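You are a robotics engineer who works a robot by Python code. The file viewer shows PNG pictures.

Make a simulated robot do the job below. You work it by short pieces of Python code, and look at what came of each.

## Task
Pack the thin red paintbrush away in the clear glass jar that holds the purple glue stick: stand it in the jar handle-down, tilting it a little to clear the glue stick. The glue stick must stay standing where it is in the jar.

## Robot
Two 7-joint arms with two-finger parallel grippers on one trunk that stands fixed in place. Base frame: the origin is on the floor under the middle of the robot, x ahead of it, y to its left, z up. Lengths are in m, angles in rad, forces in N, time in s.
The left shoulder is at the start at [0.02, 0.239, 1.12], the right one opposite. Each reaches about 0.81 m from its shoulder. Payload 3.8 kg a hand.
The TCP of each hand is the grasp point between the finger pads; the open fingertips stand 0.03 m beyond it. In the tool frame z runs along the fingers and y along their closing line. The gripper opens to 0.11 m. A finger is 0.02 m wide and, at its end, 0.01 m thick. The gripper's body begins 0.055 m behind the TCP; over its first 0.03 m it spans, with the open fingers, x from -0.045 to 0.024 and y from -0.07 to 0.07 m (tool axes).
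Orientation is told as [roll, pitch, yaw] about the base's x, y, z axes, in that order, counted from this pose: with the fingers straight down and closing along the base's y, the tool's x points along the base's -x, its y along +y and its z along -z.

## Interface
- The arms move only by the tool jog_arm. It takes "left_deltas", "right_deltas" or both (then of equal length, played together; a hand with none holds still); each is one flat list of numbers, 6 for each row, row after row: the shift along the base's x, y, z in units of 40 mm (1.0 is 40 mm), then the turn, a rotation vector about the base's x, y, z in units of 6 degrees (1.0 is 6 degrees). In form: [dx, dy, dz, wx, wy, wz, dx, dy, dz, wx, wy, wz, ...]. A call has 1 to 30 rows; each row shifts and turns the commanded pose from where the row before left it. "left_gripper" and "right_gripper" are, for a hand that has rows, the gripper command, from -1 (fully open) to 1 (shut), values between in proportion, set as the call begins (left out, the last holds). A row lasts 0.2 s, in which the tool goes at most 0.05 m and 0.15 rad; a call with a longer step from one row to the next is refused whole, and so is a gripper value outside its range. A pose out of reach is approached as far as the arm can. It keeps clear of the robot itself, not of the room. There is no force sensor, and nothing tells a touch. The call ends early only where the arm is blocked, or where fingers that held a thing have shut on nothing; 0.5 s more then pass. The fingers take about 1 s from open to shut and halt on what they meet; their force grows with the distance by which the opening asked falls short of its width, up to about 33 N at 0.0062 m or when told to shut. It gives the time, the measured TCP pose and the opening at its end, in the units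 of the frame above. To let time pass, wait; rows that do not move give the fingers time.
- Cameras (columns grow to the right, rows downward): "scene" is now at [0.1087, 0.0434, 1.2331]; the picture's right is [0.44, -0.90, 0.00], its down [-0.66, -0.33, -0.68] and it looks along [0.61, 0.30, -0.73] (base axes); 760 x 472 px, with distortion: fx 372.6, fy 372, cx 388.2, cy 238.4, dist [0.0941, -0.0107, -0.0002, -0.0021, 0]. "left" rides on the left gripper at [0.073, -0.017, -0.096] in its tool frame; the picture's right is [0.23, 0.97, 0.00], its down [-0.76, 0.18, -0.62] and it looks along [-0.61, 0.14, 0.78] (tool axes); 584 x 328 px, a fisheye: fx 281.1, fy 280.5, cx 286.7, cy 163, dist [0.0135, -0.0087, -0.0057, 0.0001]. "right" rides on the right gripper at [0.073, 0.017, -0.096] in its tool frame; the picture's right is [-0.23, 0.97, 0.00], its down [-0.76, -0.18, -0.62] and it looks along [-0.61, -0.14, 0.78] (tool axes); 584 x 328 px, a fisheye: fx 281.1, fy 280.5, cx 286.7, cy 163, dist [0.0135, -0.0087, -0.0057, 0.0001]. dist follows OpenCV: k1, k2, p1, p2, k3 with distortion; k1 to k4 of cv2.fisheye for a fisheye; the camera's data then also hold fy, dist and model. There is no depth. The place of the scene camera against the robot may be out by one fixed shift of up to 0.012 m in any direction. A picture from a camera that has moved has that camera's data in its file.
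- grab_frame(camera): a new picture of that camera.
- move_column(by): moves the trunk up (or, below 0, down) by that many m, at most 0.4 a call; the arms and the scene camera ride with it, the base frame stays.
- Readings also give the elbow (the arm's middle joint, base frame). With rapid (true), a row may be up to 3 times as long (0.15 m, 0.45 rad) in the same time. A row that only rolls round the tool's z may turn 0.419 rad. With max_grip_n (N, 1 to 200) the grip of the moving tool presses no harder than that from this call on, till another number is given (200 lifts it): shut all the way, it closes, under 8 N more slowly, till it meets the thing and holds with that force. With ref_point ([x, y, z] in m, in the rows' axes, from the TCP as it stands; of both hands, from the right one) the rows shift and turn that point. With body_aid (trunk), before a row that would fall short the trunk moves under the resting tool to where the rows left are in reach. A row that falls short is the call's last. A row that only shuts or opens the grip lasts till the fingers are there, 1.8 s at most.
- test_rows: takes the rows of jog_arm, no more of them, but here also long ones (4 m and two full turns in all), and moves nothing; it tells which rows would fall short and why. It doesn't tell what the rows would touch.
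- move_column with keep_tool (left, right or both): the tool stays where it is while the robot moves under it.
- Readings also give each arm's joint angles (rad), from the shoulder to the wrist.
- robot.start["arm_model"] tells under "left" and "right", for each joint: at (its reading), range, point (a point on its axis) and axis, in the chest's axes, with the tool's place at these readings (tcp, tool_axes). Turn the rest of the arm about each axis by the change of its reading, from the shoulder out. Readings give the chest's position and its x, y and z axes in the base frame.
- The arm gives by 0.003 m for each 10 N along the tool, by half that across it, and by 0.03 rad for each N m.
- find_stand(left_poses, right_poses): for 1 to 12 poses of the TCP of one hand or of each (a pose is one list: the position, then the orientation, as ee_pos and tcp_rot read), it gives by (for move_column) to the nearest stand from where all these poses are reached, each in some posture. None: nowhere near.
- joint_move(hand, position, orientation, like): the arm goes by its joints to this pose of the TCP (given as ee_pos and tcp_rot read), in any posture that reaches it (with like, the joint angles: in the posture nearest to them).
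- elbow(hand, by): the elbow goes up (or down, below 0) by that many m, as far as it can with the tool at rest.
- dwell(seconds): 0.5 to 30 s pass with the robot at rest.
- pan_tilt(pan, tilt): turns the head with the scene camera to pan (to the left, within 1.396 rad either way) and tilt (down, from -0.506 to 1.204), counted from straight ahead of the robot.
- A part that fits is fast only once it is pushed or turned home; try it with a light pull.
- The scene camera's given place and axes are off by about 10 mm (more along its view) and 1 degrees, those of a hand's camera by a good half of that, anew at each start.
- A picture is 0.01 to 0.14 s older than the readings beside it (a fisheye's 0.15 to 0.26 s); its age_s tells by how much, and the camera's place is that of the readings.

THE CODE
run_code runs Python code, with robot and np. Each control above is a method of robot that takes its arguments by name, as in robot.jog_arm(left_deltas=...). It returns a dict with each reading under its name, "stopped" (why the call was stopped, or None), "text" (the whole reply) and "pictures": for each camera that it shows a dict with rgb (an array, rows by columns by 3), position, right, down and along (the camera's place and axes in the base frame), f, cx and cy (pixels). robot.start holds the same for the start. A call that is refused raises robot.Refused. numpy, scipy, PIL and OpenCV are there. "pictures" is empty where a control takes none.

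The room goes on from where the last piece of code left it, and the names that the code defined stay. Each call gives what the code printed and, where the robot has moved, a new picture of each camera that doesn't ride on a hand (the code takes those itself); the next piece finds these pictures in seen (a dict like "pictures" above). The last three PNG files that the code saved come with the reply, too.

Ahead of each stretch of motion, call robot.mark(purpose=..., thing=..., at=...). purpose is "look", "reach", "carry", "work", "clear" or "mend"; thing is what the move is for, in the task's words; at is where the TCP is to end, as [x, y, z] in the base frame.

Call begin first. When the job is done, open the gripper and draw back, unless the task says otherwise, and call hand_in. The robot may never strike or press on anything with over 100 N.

Request:
begin()

```text
The code runs in /workdir/runs/start0.
t: 0.0
left_ee_pos: [0.2893, 0.4351, 1.0968]
left_tcp_rot: [0.0, 0.0, 0.001]
left_opening: 0.1102
left_joint angles: [0.061, 1.669, 0.436, 2.053, 1.908, -1.955, 0.567]
left_elbow: [0.0416, 0.5591, 1.1667]
right_ee_pos: [0.4162, 0.0631, 1.1522]
right_tcp_rot: [0.002, -0.002, -0.002]
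right_opening: 0.1098
right_joint angles: [1.909, -0.033, -1.307, 1.201, -1.33, 1.918, -1.822]
right_elbow: [0.3211, -0.2017, 1.2338]
trunk travel left (down, up): [-0.217, 0.353]
chest position: [-0.0008, 0.0003, 1.1212]
chest axes: [[1.0, 0.0, 0.0], [0.0, 1.0, 0.0], [0.0, 0.0, 1.0]]
head pan, tilt: [0.459, 0.824]
at 0 s; pictures: scene
```

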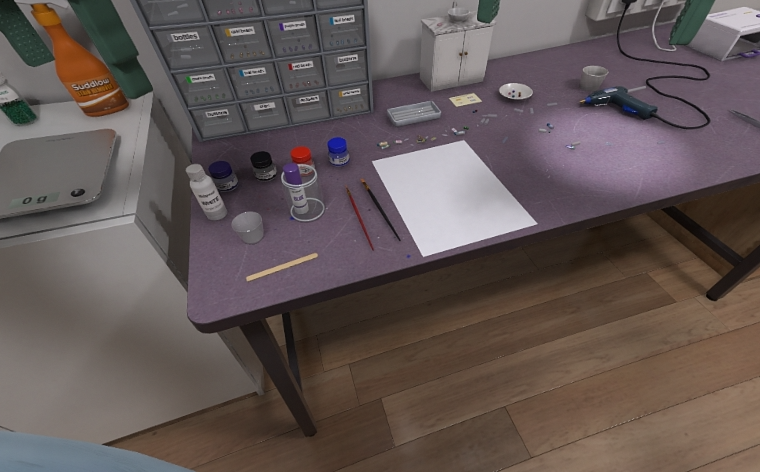

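```python
from PIL import Image
import cv2, json
print({k:v for k,v in robot.start.items() if k not in('pictures',)})
def save(p,name,crop=None,s=1):
    im=Image.fromarray(np.asarray(p['rgb']).astype(np.uint8))
    if crop: im=im.crop(crop)
    if s!=1: im=im.resize((int(im.width*s),int(im.height*s)),Image.BICUBIC)
    im.save(name)
S0=robot.grab_frame(camera='scene')['pictures']['scene']
L0=robot.grab_frame(camera='left')['pictures']['left']
R0=robot.grab_frame(camera='right')['pictures']['right']
for p in (S0,L0,R0): print({k:v for k,v in p.items() if k!='rgb'})
save(S0,'s.png',(180,120,440,300),4)
save(L0,'l.png',None,2)
save(R0,'r.png',None,2)
```

```text
{'stopped': None, 'text': 't: 0.0\nleft_ee_pos: [0.2893, 0.4351, 1.0968]\nleft_tcp_rot: [0.0, 0.0, 0.001]\nleft_opening: 0.1102\nleft_joint angles: [0.061, 1.669, 0.436, 2.053, 1.908, -1.955, 0.567]\nleft_elbow: [0.0416, 0.5591, 1.1667]\nright_ee_pos: [0.4162, 0.0631, 1.1522]\nright_tcp_rot: [0.002, -0.002, -0.002]\nright_opening: 0.1098\nright_joint angles: [1.909, -0.033, -1.307, 1.201, -1.33, 1.918, -1.822]\nright_elbow: [0.3211, -0.2017, 1.2338]\ntrunk travel left (down, up): [-0.217, 0.353]\nchest position: [-0.0008, 0.0003, 1.1212]\nchest axes: [[1.0, 0.0, 0.0], [0.0, 1.0, 0.0], [0.0, 0.0, 1.0]]\nhead pan, tilt: [0.459, 0.824]', 't': 0.0, 'left_ee_pos': [0.2893, 0.4351, 1.0968], 'left_tcp_rot': [0.0, 0.0, 0.001], 'left_opening': 0.1102, 'left_joint angles': [0.061, 1.669, 0.436, 2.053, 1.908, -1.955, 0.567], 'left_elbow': [0.0416, 0.5591, 1.1667], 'right_ee_pos': [0.4162, 0.0631, 1.1522], 'right_tcp_rot': [0.002, -0.002, -0.002], 'right_opening': 0.1098, 'right_joint angles': [1.909, -0.033, -1.307, 1.201, -1.33, 1.918, -1.822], 'right_elbow': [0.3211, -0.2017, 1.2338], 'trunk travel left (down, up)': [-0.217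, 0.353], 'chest position': [-0.0008, 0.0003, 1.1212], 'chest axes': [[1.0, 0.0, 0.0], [0.0, 1.0, 0.0], [0.0, 0.0, 1.0]], 'head pan, tilt': [0.459, 0.824], 'arm_model': {'left': {'at': [0.06039, 1.66923, 0.43598, 2.05286, 1.90799, -1.95477, 0.56671], 'range': [[-1.15192, 2.96706], [-0.40143, 2.56563], [-2.56563, 2.56563], [0.03491, 2.51327], [-2.86234, 2.86234], [-2.00713, 2.00713], [-3.00197, 3.00197]], 'point': [[0.02, 0.1698, 0.0], [0.02, 0.2388, 0.0], [0.0194, 0.3351, 0.0095], [0.0441, 0.5584, 0.0457], [0.1305, 0.5365, 0.0904], [0.2887, 0.4357, 0.1663], [0.2887, 0.4357, 0.1113]], 'axis': [[0.0, -1.0, 0.0], [0.9982, 0.0, 0.0604], [0.0059, -0.9952, -0.0981], [0.476, 0.0891, -0.8749], [-0.782, 0.4981, -0.3747], [-0.5372, -0.8434, 0.0], [-0.0001, 0.0, 1.0]], 'slides': [False, False, False, False, False, False, False], 'tcp': [0.2887, 0.4357, -0.0237], 'tool_axes': [[-1.0, 0.0005, -0.0001], [0.0005, 1.0, 0.0], [0.0001, 0.0, -1.0]]}, 'right': {'at': [1.90991, -0.03246, -1.30708, 1.20009, -1.32924, 1.91724, -1.8216], 'range': [[-1.15192, 2.96706], [-0.40143, 2.56563], [-2.56563, 2.56563], [0.03491, 2.51327], [-2.86234, 2.86234], [-2.00713, 2.00713], [-3.00197, 3.00197]], 'point': [[0.02, -0.1698, 0.0], [0.02, -0.2388, 0.0], [0.1112, -0.2357, 0.0322], [0.3204, -0.1998, 0.1141], [0.3699, -0.1225, 0.1532], [0.4171, 0.0619, 0.2219], [0.4171, 0.0619, 0.1669]], 'axis': [[0.0, -1.0, 0.0], [0.3326, 0.0, -0.9431], [0.9426, 0.0324, 0.3324], [-0.3131, -0.2606, 0.9133], [0.2332, 0.9111, 0.3399], [-0.9688, 0.2478, 0.0005], [-0.0004, 0.0005, -1.0]], 'slides': [False, False, False, False, False, False, False], 'tcp': [0.417, 0.062, 0.0319], 'tool_axes': [[-1.0, -0.0004, 0.0004], [-0.0004, 1.0, 0.0005], [-0.0004, 0.0005, -1.0]]}}}
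{'position': array([0.1087, 0.0434, 1.2331]), 'right': array([ 0.4433, -0.8964,  0.    ]), 'down': array([-0.6581, -0.3255, -0.6789]), 'along': array([ 0.6086,  0.301 , -0.7342]), 'f': 372.6, 'cx': 388.2, 'cy': 238.4, 'fy': 372.0, 'dist': array([ 0.0941, -0.0107, -0.0002, -0.0021,  0.    ]), 'model': 'radial', 'age_s': 0.049}
{'position': array([0.2163, 0.4174, 1.1931]), 'right': array([-2.278e-01,  9.738e-01,  2.000e-04]), 'down': array([0.7609, 0.1778, 0.6241]), 'along': array([ 0.6077,  0.1423, -0.7813]), 'f': 281.1, 'cx': 286.7, 'cy': 163.0, 'fy': 280.5, 'dist': array([ 0.0135, -0.0087, -0.0057,  0.0001]), 'model': 'fisheye', 'age_s': 0.167}
{'position': array([0.3431, 0.0801, 1.2477]), 'right': array([0.2277, 0.9737, 0.0016]), 'down': array([ 0.7622, -0.1793,  0.6219]), 'along': array([ 0.6059, -0.1404, -0.7831]), 'f': 281.1, 'cx': 286.7, 'cy': 163.0, 'fy': 280.5, 'dist': array([ 0.0135, -0.0087, -0.0057,  0.0001]), 'model': 'fisheye', 'age_s': 0.216}
at 0 s; pictures: s.png, l.png, r.png
```

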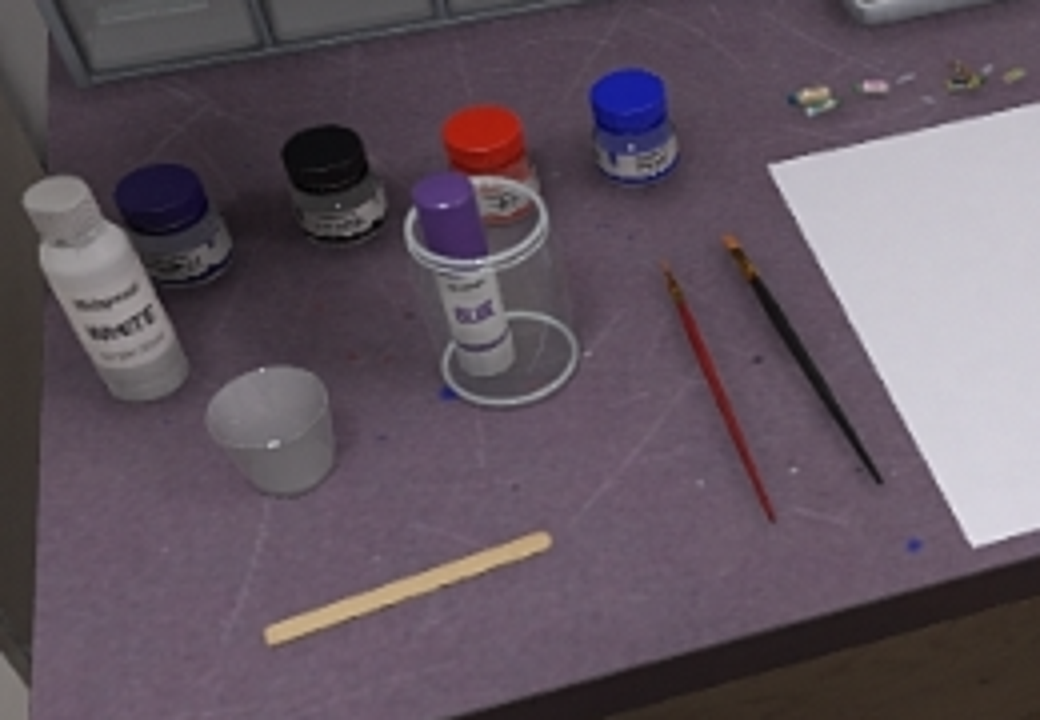

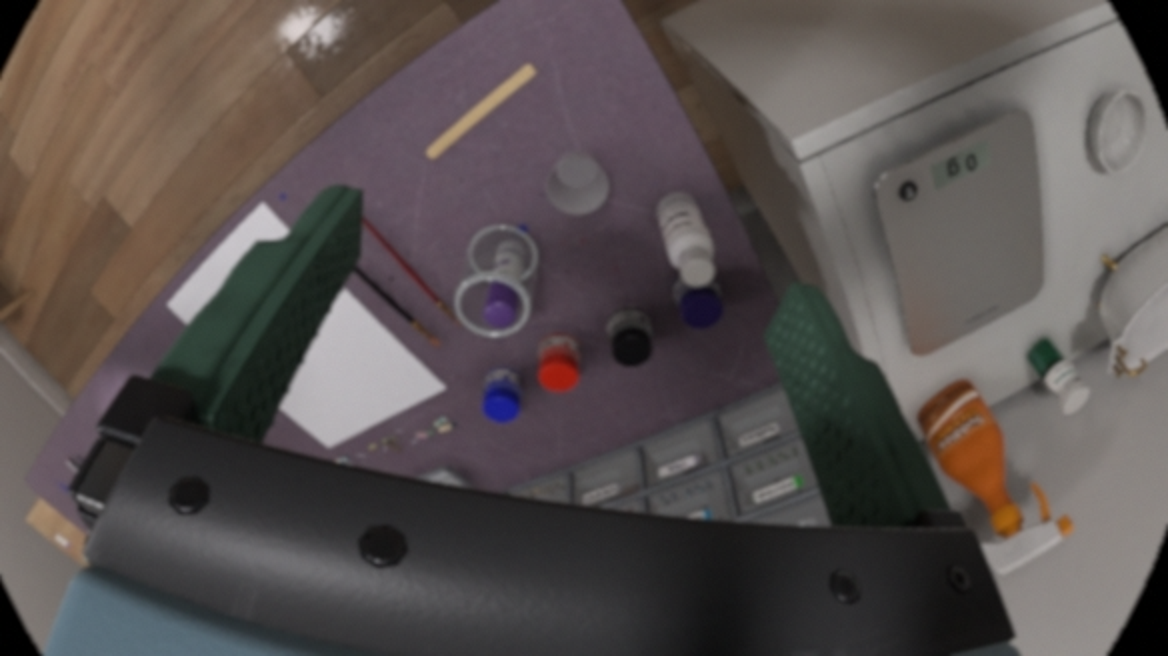

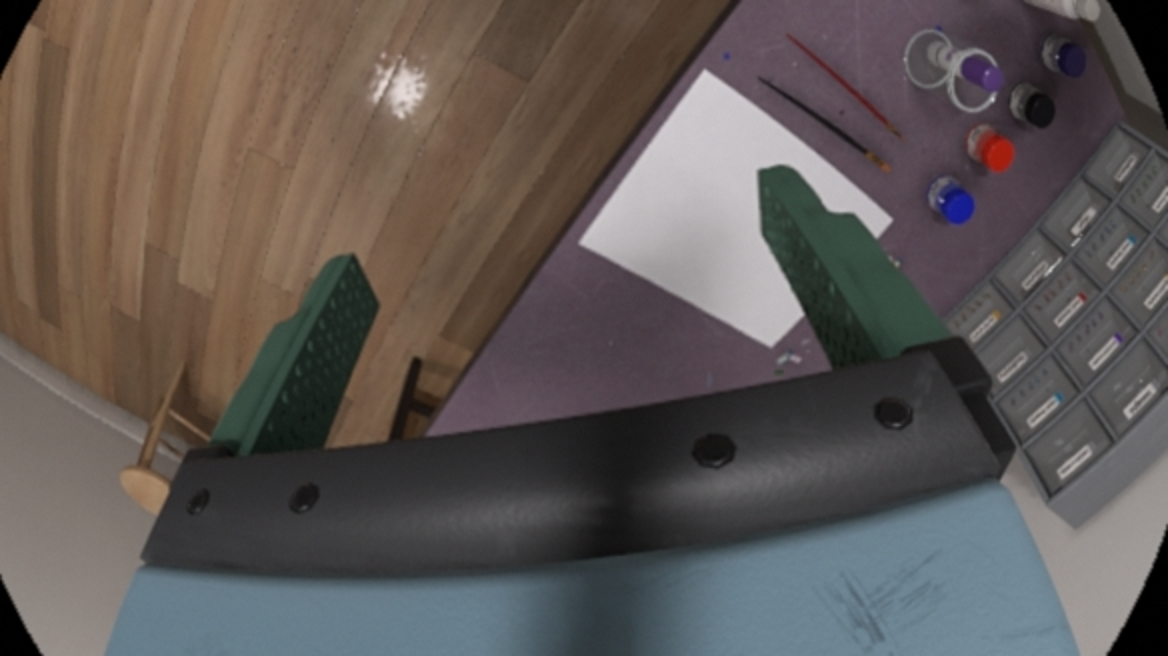

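```python
def ray(p,uv):
    K=np.array([[p['f'],0,p['cx']],[0,p['fy'],p['cy']],[0,0,1.]])
    pt=np.array(uv,float).reshape(1,1,2)
    if p['model']=='fisheye': n=cv2.fisheye.undistortPoints(pt,K,np.array(p['dist'],float)).ravel()
    else: n=cv2.undistortPoints(pt,K,np.array(p['dist'],float)).ravel()
    d=n[0]*np.array(p['right'])+n[1]*np.array(p['down'])+np.array(p['along'])
    return np.array(p['position'],float),d/np.linalg.norm(d)
def proj(p,X):
    X=np.atleast_2d(np.array(X,float))-np.array(p['position'])
    c=np.stack([X@np.array(p['right']),X@np.array(p['down']),X@np.array(p['along'])],1)
    d=p['dist']
    if p['model']=='fisheye':
        r=np.hypot(c[:,0],c[:,1]); th=np.arctan2(r,c[:,2])
        td=th*(1+d[0]*th**2+d[1]*th**4+d[2]*th**6+d[3]*th**8)
        return np.stack([p['f']*td*c[:,0]/r+p['cx'],p['fy']*td*c[:,1]/r+p['cy']],1)
    x=c[:,0]/c[:,2];y=c[:,1]/c[:,2];r2=x*x+y*y
    k=1+d[0]*r2+d[1]*r2**2+d[4]*r2**3
    xd=x*k+2*d[2]*x*y+d[3]*(r2+2*x*x); yd=y*k+d[2]*(r2+2*y*y)+2*d[3]*x*y
    return np.stack([p['f']*xd+p['cx'],p['fy']*yd+p['cy']],1)
def tri(obs):
    A=np.zeros((3,3));b=np.zeros(3)
    rs=[ray(p,uv) for p,uv in obs]
    for o,d in rs:
        M=np.eye(3)-np.outer(d,d);A+=M;b+=M@o
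    X=np.linalg.solve(A,b)
    return X,[float(np.linalg.norm(np.cross(X-o,d))) for o,d in rs]
def onz(p,uv,z):
    o,d=ray(p,uv); return o+d*(z-o[2])/d[2]
from PIL import ImageDraw
def zoom(p,name,crop,s,pts=None,step=10,gain=1.0):
    a=np.clip(np.asarray(p['rgb']).astype(float)*gain,0,255).astype(np.uint8)
    im=Image.fromarray(a).crop(crop); im=im.resize((im.width*s,im.height*s),Image.BICUBIC)
    d=ImageDraw.Draw(im)
    for x in range((crop[0]//step+1)*step,crop[2],step):
        X=(x-crop[0]+.5)*s; d.line([X,0,X,7],fill='yellow'); d.text((X+2,6),str(x),fill='yellow')
    for y in range((crop[1]//step+1)*step,crop[3],step):
        Y=(y-crop[1]+.5)*s; d.line([0,Y,7,Y],fill='yellow'); d.text((9,Y-4),str(y),fill='yellow')
    if pts is not None:
        for u,v in pts:
            X=(u-crop[0]+.5)*s;Y=(v-crop[1]+.5)*s; d.ellipse([X-1.5,Y-1.5,X+1.5,Y+1.5],fill='lime')
    im.save(name)
def avg(cam,n=6):
    ps=[robot.grab_frame(camera=cam)['pictures'][cam] for i in range(n)]
    p=dict(ps[-1]); p['rgb']=np.mean([np.asarray(q['rgb']).astype(float) for q in ps],0); return p
S0=avg('scene');L0=avg('left');R0=avg('right')
zoom(S0,'s.png',(270,130,430,270),7,gain=1.3)
zoom(L0,'l.png',(120,80,320,230),6,gain=1.4)
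zoom(R0,'r.png',(340,0,540,130),6,gain=1.3)
```

```text
at 0 s; pictures: s.png, l.png, r.png
```

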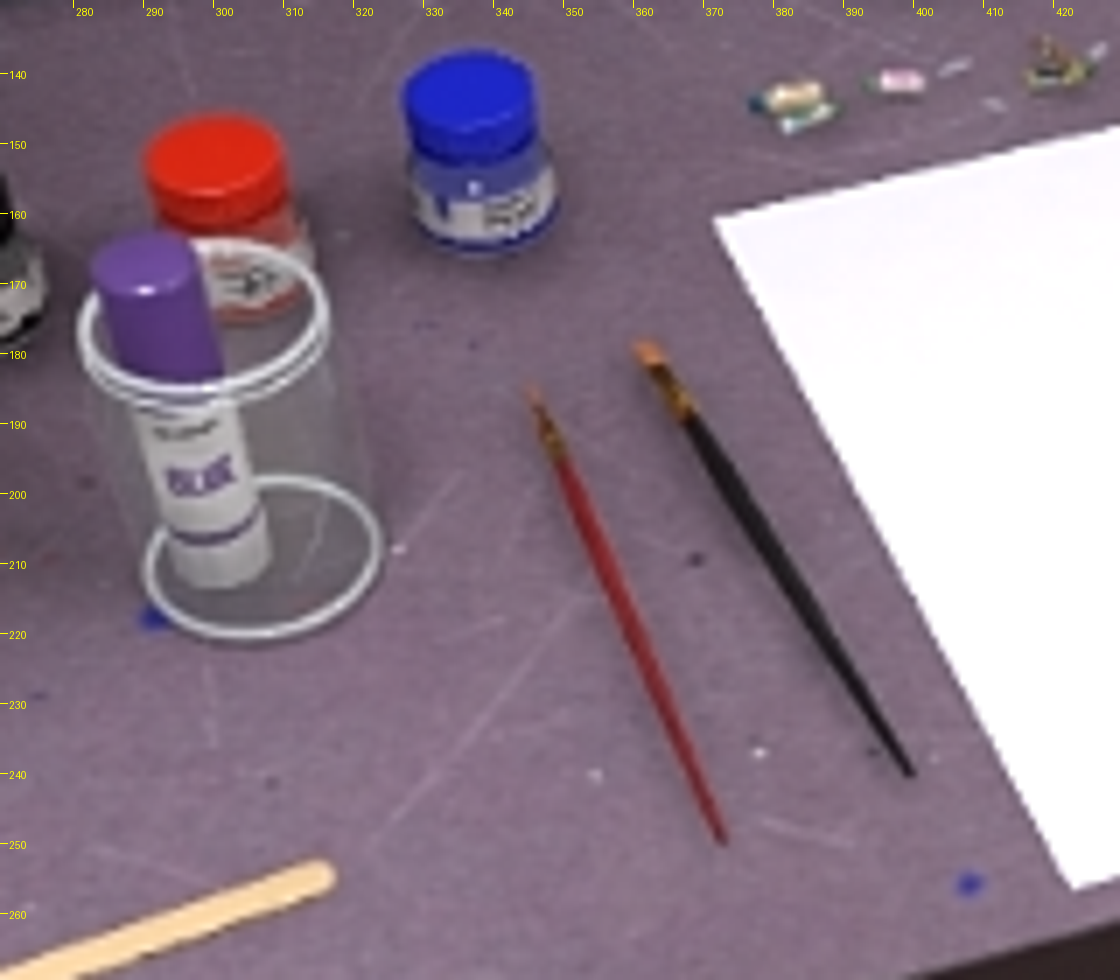

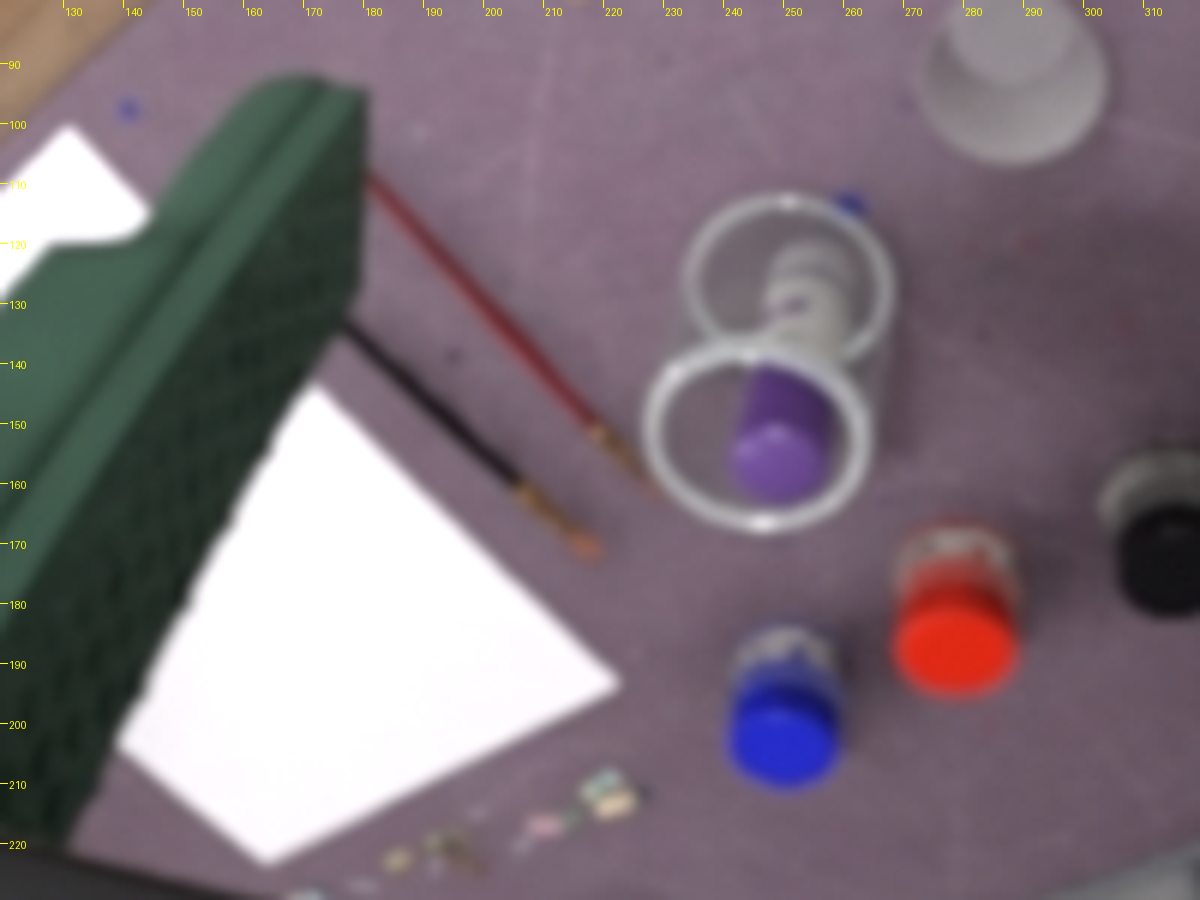

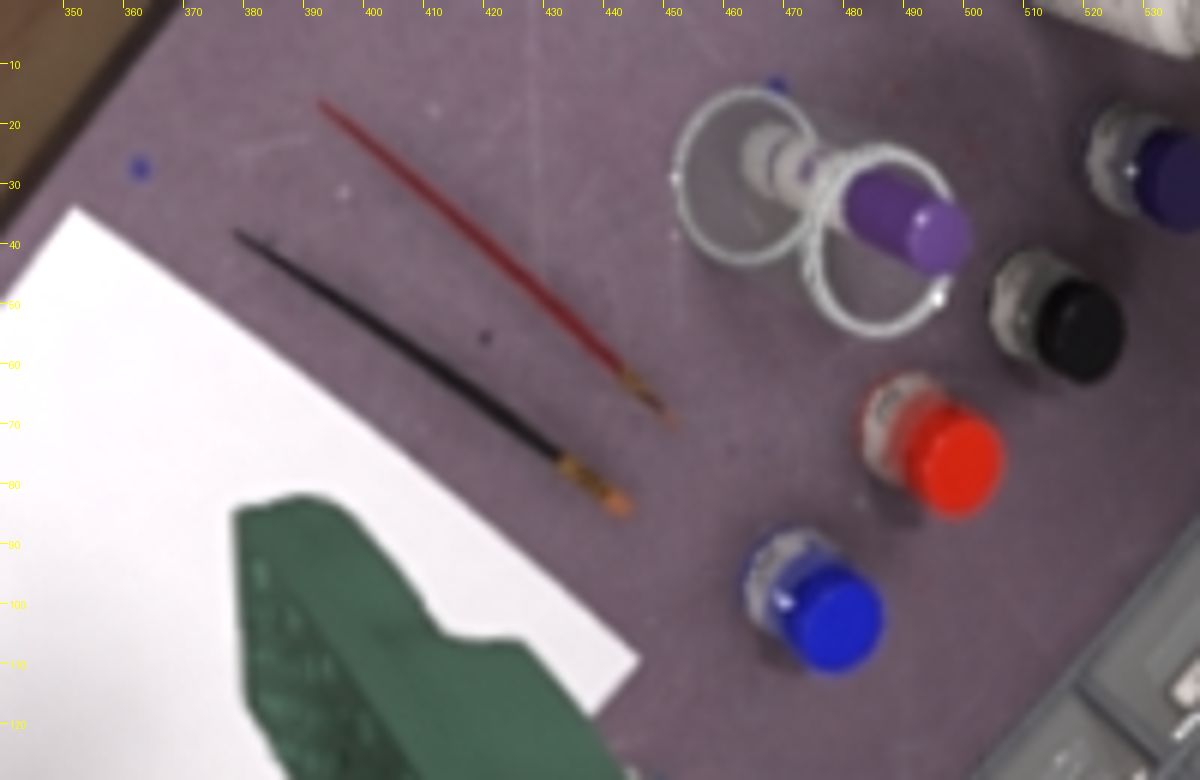

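```python
def zs(X,Y): return (X/7+270-.5,Y/7+130-.5)
def zl(X,Y): return (X/6+120-.5,Y/6+80-.5)
def zr(X,Y): return (X/6+340-.5,Y/6+0-.5)
C={
'pFL':dict(s=zs(712,218),l=zl(623,683),r=zr(642,659)),
'pNL':dict(s=zs(1072,891),l=zl(69,123),r=zr(74,204)),
'blue1':dict(s=zs(969,884),l=zl(128,110),r=zr(139,168)),
'blue2':dict(s=zs(153,617),l=zl(849,205),r=zr(777,86)),
'dot':dict(s=zs(697,559),l=zl(454,355),r=zr(485,338)),
'white':dict(s=zs(595,775),l=zl(418,131),r=zr(434,110)),
'bluelid':dict(s=zs(469,89),l=zl(784,745),r=zr(838,624)),
'redlid':dict(s=zs(215,155),l=zl(956,651),r=zr(958,465)),
'gluetop':dict(s=zs(144,262),l=zl(779,464),r=zr(940,238)),
'redfer':dict(s=zs(559,459),l=zl(594,428),r=zr(624,373)),
'redend':dict(s=zs(724,845),r=zr(318,100)),
'redtip':dict(s=zs(529,384),l=zl(655,492),r=zr(680,428)),
'blkfer':dict(s=zs(688,418),l=zl(520,486),r=zr(561,459)),
'blkend':dict(s=zs(913,777),r=zr(233,231)),
'jarbot':dict(s=zs(263,557),l=zl(789,283),r=zr(747,177)),
'jartop':dict(s=zs(204,317),l=zl(757,437),r=zr(882,243)),
}
cams=dict(s=S0,l=L0,r=R0)
for k,v in C.items():
    X,e=tri([(cams[c],uv) for c,uv in v.items()]); print(k,X.round(4),np.round(e,4))
zoom(S0,'s.png',(400,120,600,260),5,gain=1.)
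zoom(L0,'l.png',(60,10,360,230),4,gain=1.2)
zoom(R0,'r.png',(270,60,470,200),5,gain=1.)
```

```text
pFL [0.6735 0.3715 0.7552] [0.0133 0.0078 0.0133]
pNL [0.4767 0.1709 0.7578] [0.0117 0.0072 0.0094]
blue1 [0.4687 0.1928 0.7574] [0.0111 0.007  0.0095]
blue2 [0.4607 0.4205 0.7532] [0.0112 0.0071 0.0109]
dot [0.5399 0.3039 0.7553] [0.012  0.0072 0.0111]
white [0.4613 0.2894 0.7557] [0.011  0.0068 0.0095]
bluelid [0.6448 0.4326 0.7978] [0.0131 0.0079 0.0143]
redlid [0.5878 0.4809 0.7964] [0.0121 0.0079 0.0138]
gluetop [0.4835 0.4146 0.8519] [0.0105 0.0063 0.0107]
redfer [0.555  0.3538 0.76  ] [0.0111 0.0066 0.0105]
redend [0.4372 0.2326 0.7972] [0.0004 0.0004]
redtip [0.5768 0.3764 0.7612] [0.0118 0.0067 0.0105]
blkfer [0.5843 0.3301 0.7605] [0.0119 0.007  0.0115]
blkend [0.4702 0.2025 0.8019] [0.0007 0.0007]
jarbot [0.4916 0.4075 0.7536] [0.0114 0.007  0.0109]
jartop [0.4911 0.4074 0.8327] [0.0109 0.0066 0.0111]
at 0 s; pictures: s.png, l.png, r.png
```

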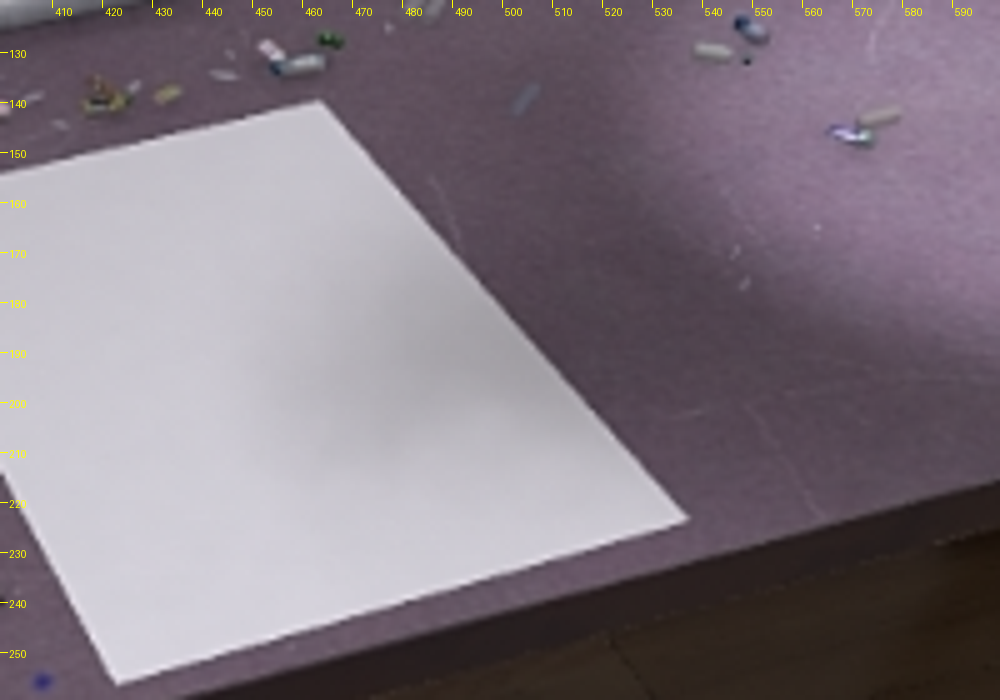

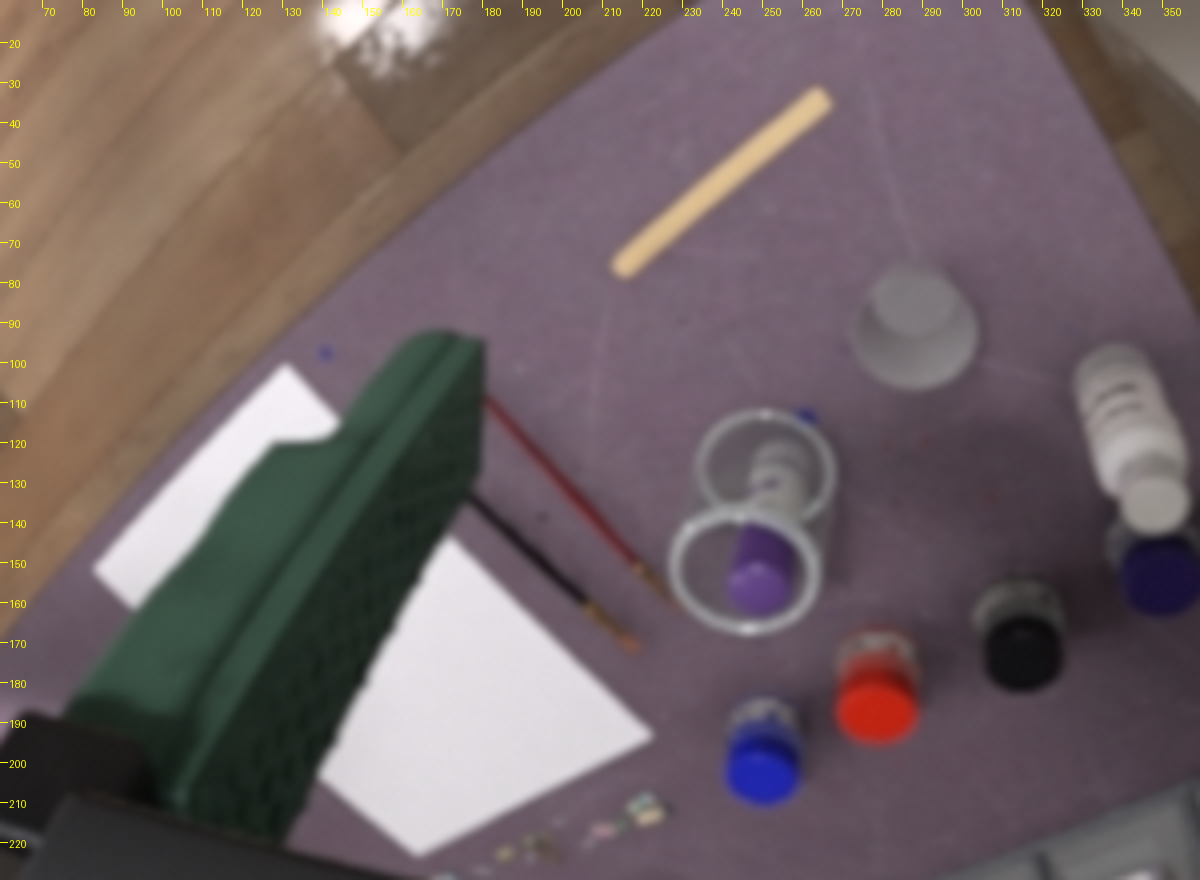

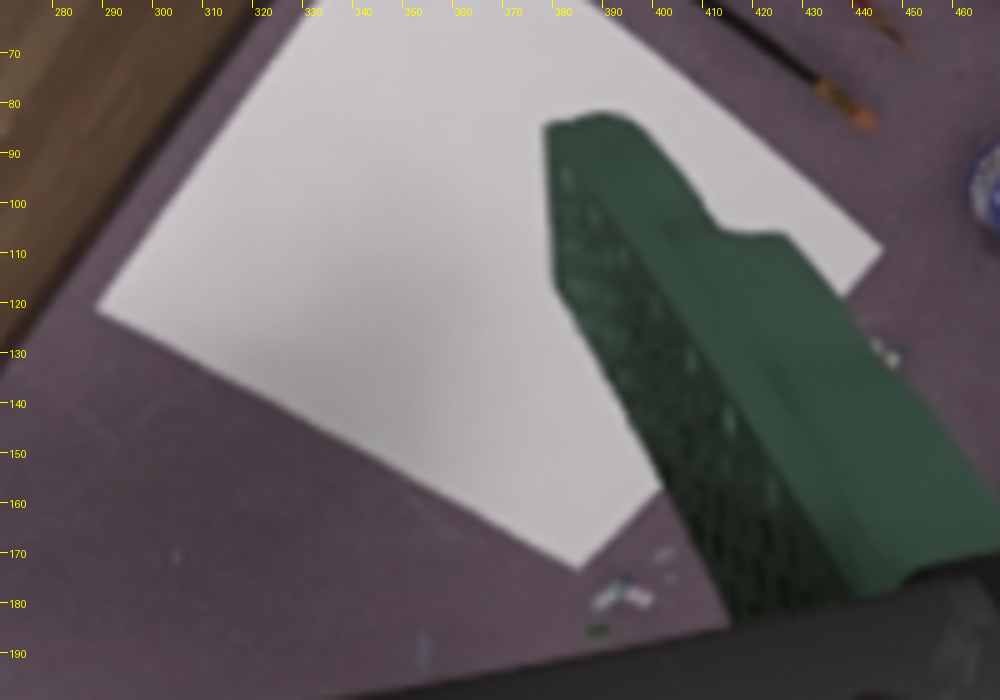

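```python
from scipy.optimize import least_squares
from scipy.spatial.transform import Rotation as Rot
def zz(c,s): return lambda X,Y:(X/s+c[0]-.5,Y/s+c[1]-.5)
a=zz((400,120),5);b=zz((60,10),4);c_=zz((270,60),5);s4=zz((180,120),4)
C['pFR']=dict(s=a(321,99),l=b(417,858),r=c_(579,572))
C['pNR']=dict(s=a(690,519),l=b(91,569),r=c_(94,309))
C['st1']=dict(s=s4(552,539),l=b(614,274))
C['st2']=dict(s=s4(264,637),l=b(829,92))
C['blklid']=dict(s=s4(323,149),l=b(1023,660),r=zr(1084,336))
C['whtlid']=dict(s=s4(55,196),l=b(1154,503))
flat=['pFL','pNL','pFR','pNR','blue1','blue2','dot','white']
def corr(p,x):
    # x: shift(3) and rotvec(3) in camera axes
    M=np.stack([p['right'],p['down'],p['along']],1); U,_,Vt=np.linalg.svd(M);M=U@Vt
    q=dict(p); q['position']=np.array(p['position'])+M@x[:3]
    M2=M@Rot.from_rotvec(x[3:]).as_matrix()
    q['right'],q['down'],q['along']=M2.T
    return q
def ba(C,views,flat,letter=False):
    # views: name->(pic,camkey)
    keys=list(C)
    X0=np.array([tri([(views[c][0],uv) for c,uv in C[k].items()])[0] for k in keys])
    ci={'s':0,'l':1,'r':2}
    def res(x):
        cx=x[:18].reshape(3,6); zt=x[18]; P=x[19:].reshape(-1,3)
        vs={n:corr(p,cx[ci[k]]) for n,(p,k) in views.items()}
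        r=[]
        for k,X in zip(keys,P):
            for c,uv in C[k].items(): r+=list((proj(vs[c],X)[0]-uv)/0.4)
            if k in flat: r.append((X[2]-zt)/0.0003)
        r+=list(cx[0]/np.array([.006,.006,.009,.01,.01,.01]))
        for i in(1,2): r+=list(cx[i]/np.array([.003,.003,.005,.006,.006,.006]))
        if letter:
            D=dict(zip(keys,P))
            for a_,b_,l in(('pFL','pNL',.2794),('pFR','pNR',.2794),('pFL','pFR',.2159),('pNL','pNR',.2159)): r.append((np.linalg.norm(D[a_]-D[b_])-l)/0.001)
        return np.array(r)
    s=least_squares(res,np.r_[np.zeros(18),0.755,X0.ravel()],loss='soft_l1')
    cov=np.linalg.inv(s.jac.T@s.jac)
    print('cost',s.cost,'zt',s.x[18],np.sqrt(cov[18,18])); print(s.x[:18].reshape(3,6).round(4))
    return s.x[:18].reshape(3,6),s.x[18],dict(zip(keys,s.x[19:].reshape(-1,3)))
views=dict(s=(S0,'s'),l=(L0,'l'),r=(R0,'r'))
cx,zt,P=ba(C,views,flat)
for k in P: print(k,P[k].round(4))
for a_,b_ in(('pFL','pNL'),('pFR','pNR'),('pFL','pFR'),('pNL','pNR'),('redend','redtip'),('st1','st2')): print(a_,b_,np.linalg.norm(P[a_]-P[b_]))
```

```text
cost 19.981372964546104 zt 0.7536573621061309 0.009372266505746352
[[-0.007   0.005   0.0022 -0.0104 -0.0108  0.0095]
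 [-0.0011 -0.0016  0.0037  0.0046 -0.0014 -0.0005]
 [ 0.0006  0.0043 -0.0055 -0.0033  0.011   0.0041]]
pFL [0.669  0.3771 0.7536]
pNL [0.4734 0.1767 0.7536]
blue1 [0.4652 0.1988 0.7536]
blue2 [0.4555 0.4254 0.7537]
dot [0.5355 0.3097 0.7536]
white [0.4571 0.2953 0.7537]
bluelid [0.6403 0.4379 0.7967]
redlid [0.5827 0.4855 0.7966]
gluetop [0.4784 0.4191 0.8525]
redfer [0.5502 0.3593 0.759 ]
redend [0.4505 0.2567 0.754 ]
redtip [0.5719 0.3817 0.7603]
blkfer [0.5802 0.3359 0.7584]
blkend [0.4885 0.2246 0.7555]
jarbot [0.4862 0.4125 0.7541]
jartop [0.4859 0.4121 0.8332]
pFR [0.8259 0.2261 0.7537]
pNR [0.6291 0.0254 0.7537]
st1 [0.4034 0.3343 0.7552]
st2 [0.3132 0.4069 0.7545]
blklid [0.5354 0.5444 0.7958]
whtlid [0.4055 0.5501 0.8549]
pFL pNL 0.2799837300789783
pFR pNR 0.2810564289639984
pFL pFR 0.21782814788475696
pNL pNR 0.21714962641743715
redend redtip 0.17434118321983505
st1 st2 0.1157883474225013
at 0 s; pictures: none, as the robot has not moved
```

```python
cx,zt,P=ba(C,views,flat,letter=True)
for k in ('jarbot','jartop','gluetop','redend','redfer','redtip','blkfer'): print(k,P[k].round(4))
Sc,Lc,Rc=corr(S0,cx[0]),corr(L0,cx[1]),corr(R0,cx[2])
def circ(c,r,n=36): 
    t=np.linspace(0,2*np.pi,n,endpoint=False); return np.array(c)+r*np.stack([np.cos(t),np.sin(t),0*t],1)
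# radii
for nm,z,pts in (('top',P['jartop'],[(Sc,zs(84,330)),(Sc,zs(323,303)),(Sc,zs(190,389)),(Sc,zs(225,244)),(Lc,zl(652,430)),(Lc,zl(861,440)),(Lc,zl(762,523)),(Lc,zl(745,348)),(Rc,zr(878,331)),(Rc,zr(884,152))]),
                 ('bot',P['jarbot'],[(Sc,zs(148,570)),(Sc,zs(378,543)),(Sc,zs(250,634)),(Sc,zs(280,480)),(Lc,zl(690,278)),(Lc,zl(888,288)),(Lc,zl(788,201)),(Rc,zr(677,178)),(Rc,zr(745,262)),(Rc,zr(748,92))]),
                 ('glue',P['gluetop'],[(Sc,zs(91,268)),(Sc,zs(196,257)),(Lc,zl(731,460)),(Lc,zl(827,468))])):
    print(nm,[round(float(np.linalg.norm(onz(p,uv,z[2])-z)),4) for p,uv in pts])
def Rtool(rpy): return Rot.from_euler('xyz',rpy).as_matrix()@np.diag([-1.,1,-1])
st=robot.start
def totool(p,uv,hand,axis,val,st=st):
    o,d=ray(p,uv);R=Rtool(st[hand+'_tcp_rot']);o=R.T@(o-np.array(st[hand+'_ee_pos']));d=R.T@d
    return o+d*(val-o[axis])/d[axis]
for uv in((157,420),(963,528),(560,497)): print('rail',totool(L0,np.array(uv)/2,'left',2,-0.055).round(4))
for uv in((190,456),(930,350)): print('railR',totool(R0,np.array(uv)/2,'right',2,-0.055).round(4))
for uv,y in((zl(368,92),-.055),(zl(360,290),-.055),((802/2,283/2),.055),((766/2,335/2),.055)): print('tip',totool(L0,uv,'left',1,y).round(4))
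zoom(L0,'l.png',(0,60,292,328),4,gain=1.8,step=20)
zoom(L0,'l2.png',(292,60,584,328),4,gain=1.8,step=20)
zoom(S0,'s.png',(0,0,200,120),6,gain=1.5)
```

```text
cost 20.267664609804854 zt 0.7556900383162075 0.004697063464914387
[[-0.0071  0.0047  0.0029 -0.0102 -0.0126  0.01  ]
 [-0.0013 -0.0016  0.0032  0.0051 -0.001  -0.0001]
 [ 0.0007  0.0036 -0.0053 -0.0021  0.0129  0.0048]]
jarbot [0.4846 0.4124 0.7562]
jartop [0.4845 0.412  0.8349]
gluetop [0.477  0.4189 0.8541]
redend [0.4491 0.2572 0.756 ]
redfer [0.5483 0.3595 0.761 ]
redtip [0.5699 0.3818 0.7623]
blkfer [0.5782 0.3362 0.7604]
top [0.028, 0.028, 0.0262, 0.0291, 0.0279, 0.0275, 0.029, 0.028, 0.0281, 0.0283]
bot [0.0296, 0.0298, 0.0285, 0.0303, 0.0302, 0.0298, 0.0284, 0.0286, 0.0306, 0.0292]
glue [0.012, 0.0118, 0.0122, 0.0121]
rail [ 0.0112 -0.0631 -0.055 ]
rail [ 0.0103  0.0715 -0.055 ]
rail [ 0.0128 -0.0054 -0.055 ]
railR [ 0.0308 -0.0493 -0.055 ]
railR [ 0.0294  0.0474 -0.055 ]
tip [ 0.0099 -0.055   0.0225]
tip [-0.0087 -0.055   0.0217]
tip [0.0134 0.055  0.0142]
tip [-0.0067  0.055   0.0176]
at 0 s; pictures: l.png, l2.png, s.png
```

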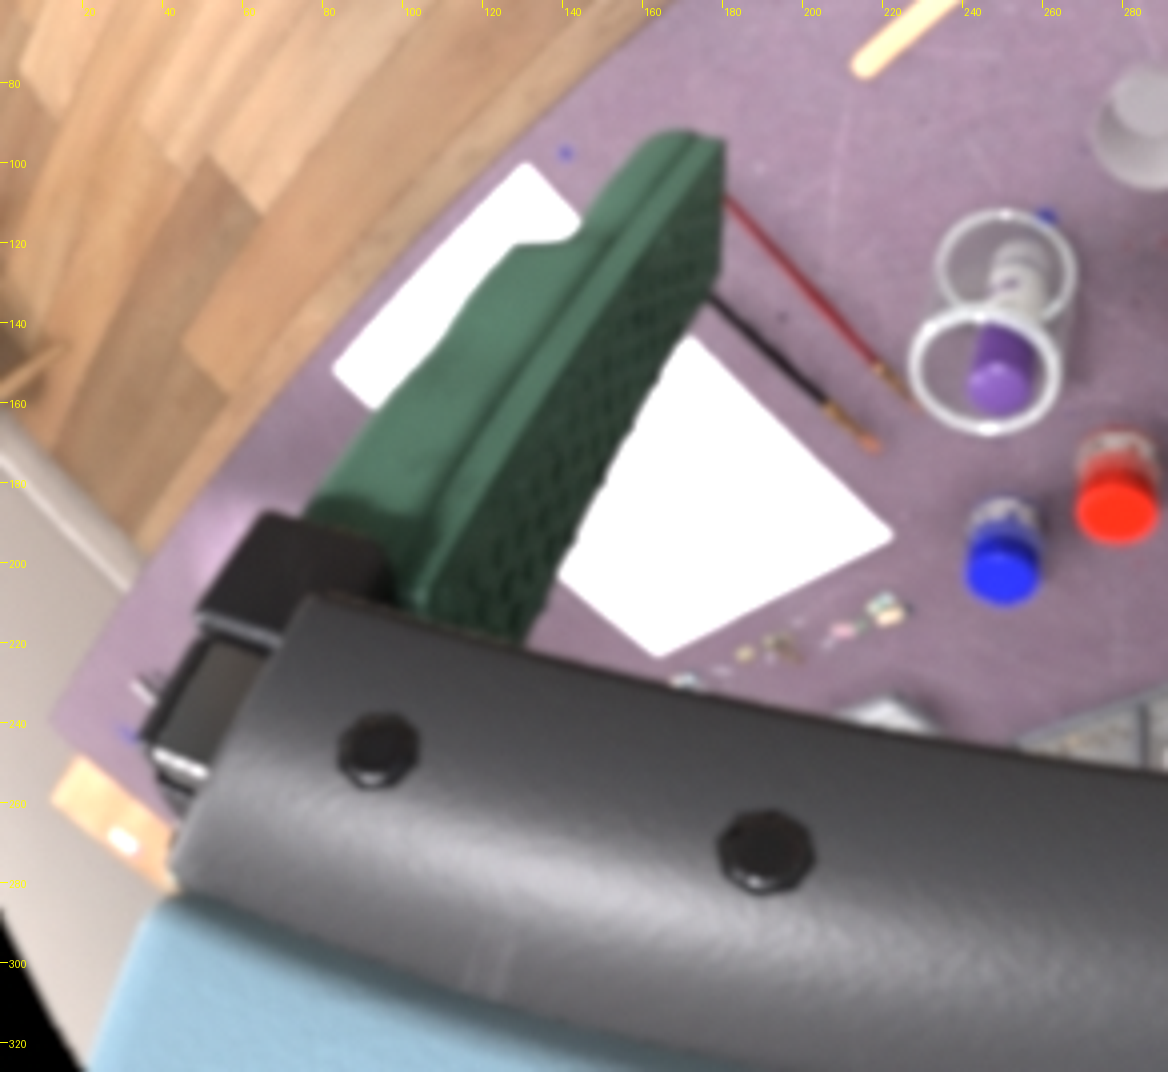

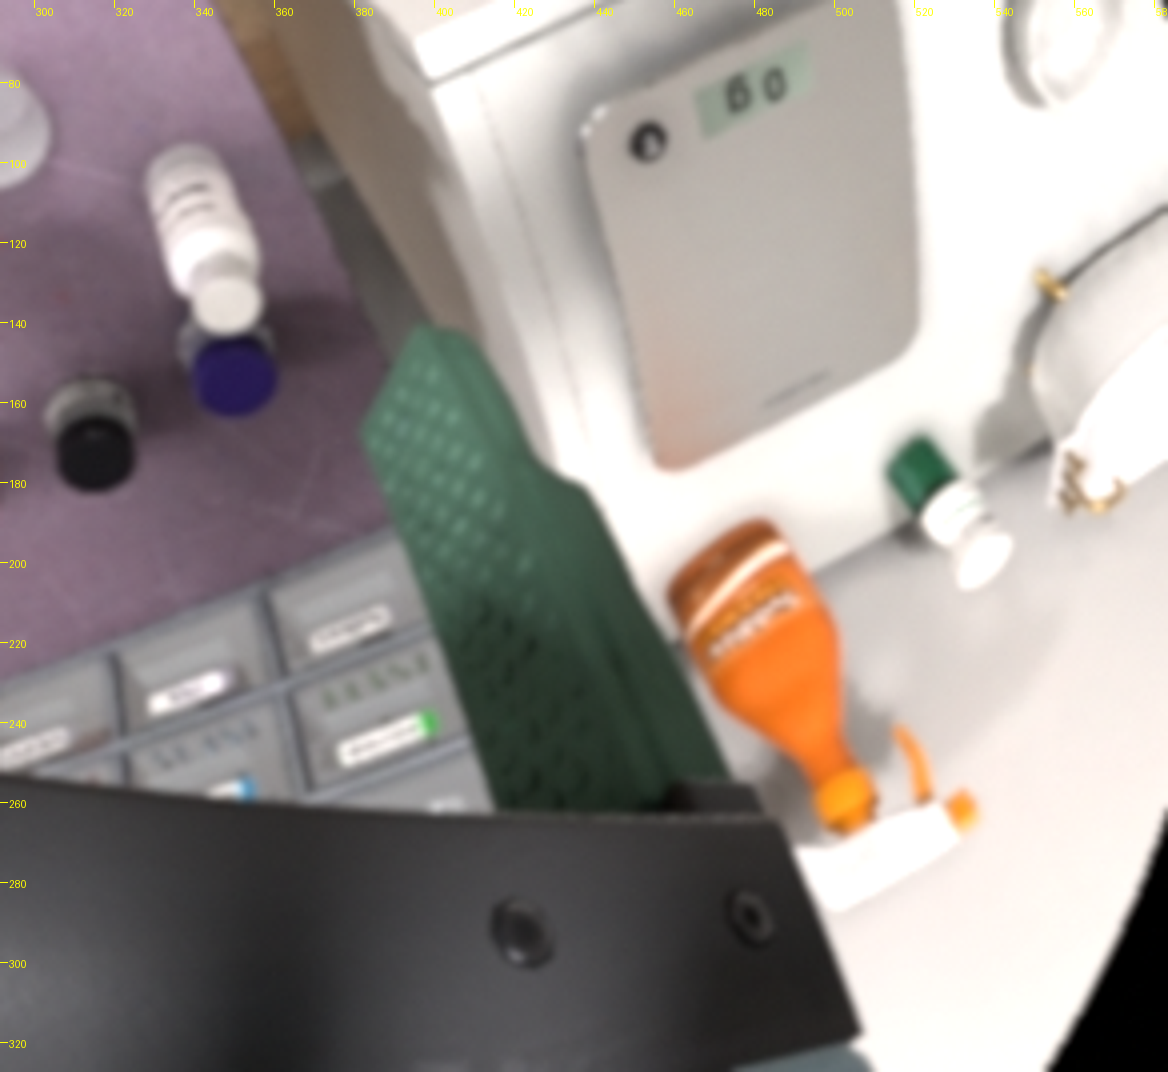

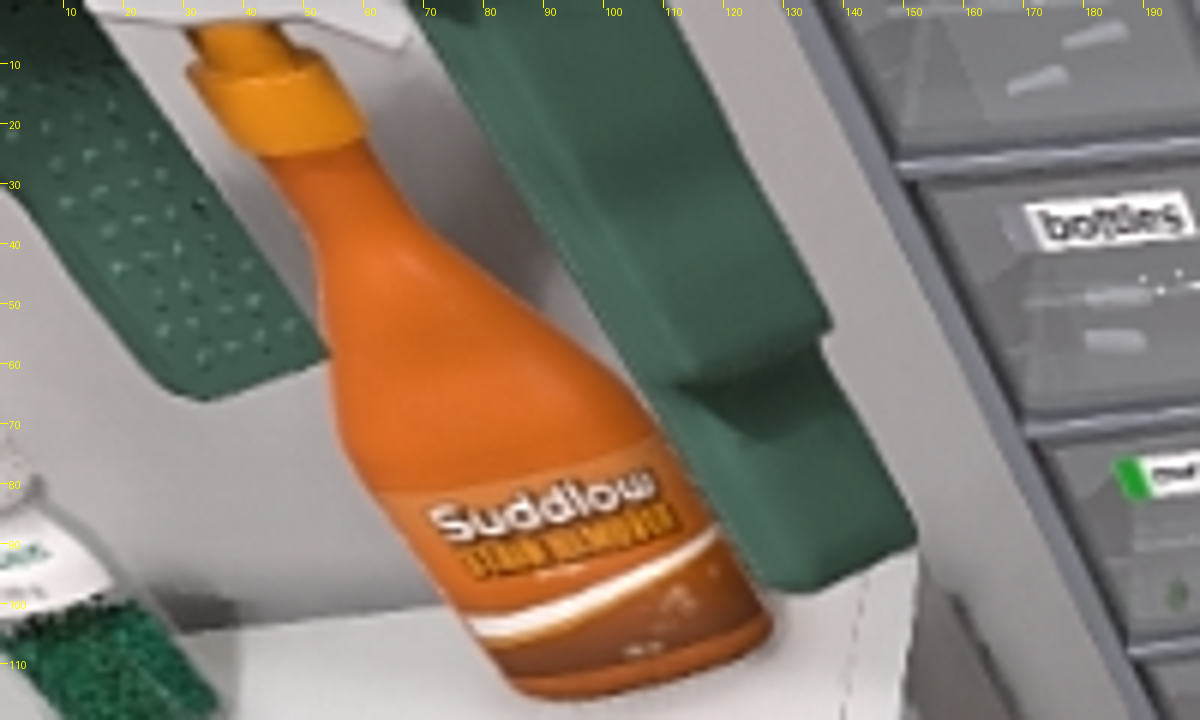

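```python
zoom(R0,'r.png',(0,60,292,328),4,gain=1.8,step=20)
zoom(R0,'r2.png',(292,60,584,328),4,gain=1.8,step=20)
zoom(S0,'s.png',(460,0,740,80),4,gain=1.5)
for h in('left','right'):
    R=Rtool(st[h+'_tcp_rot']);p=np.array(st[h+'_ee_pos'])
    T=np.array([p+R@np.array([x,y,.03]) for y in(-.055,.055) for x in(.01,-.01)])
    print(h,proj(Sc,T).round(1).tolist(),proj(S0,T).round(1).tolist(),proj(L0 if h=='left' else R0,T).round(1).tolist())
```

```text
left [[127.8, 100.5], [148.2, 90.4], [34.8, 70.6], [57.4, 62.4]] [[116.2, 107.7], [137.2, 97.7], [22.9, 76.1], [46.3, 68.1]] [[185.5, 88.4], [184.1, 121.8], [389.3, 130.3], [375.2, 158.3]]
right [[664.8, 49.3], [666.4, 37.1], [489.8, 27.9], [497.7, 18.2]] [[641.7, 69.4], [643.8, 57.2], [475.2, 43.9], [483.3, 34.3]] [[184.6, 131.7], [198.7, 159.7], [389.4, 89.9], [390.6, 123.4]]
at 0 s; pictures: r.png, r2.png, s.png
```

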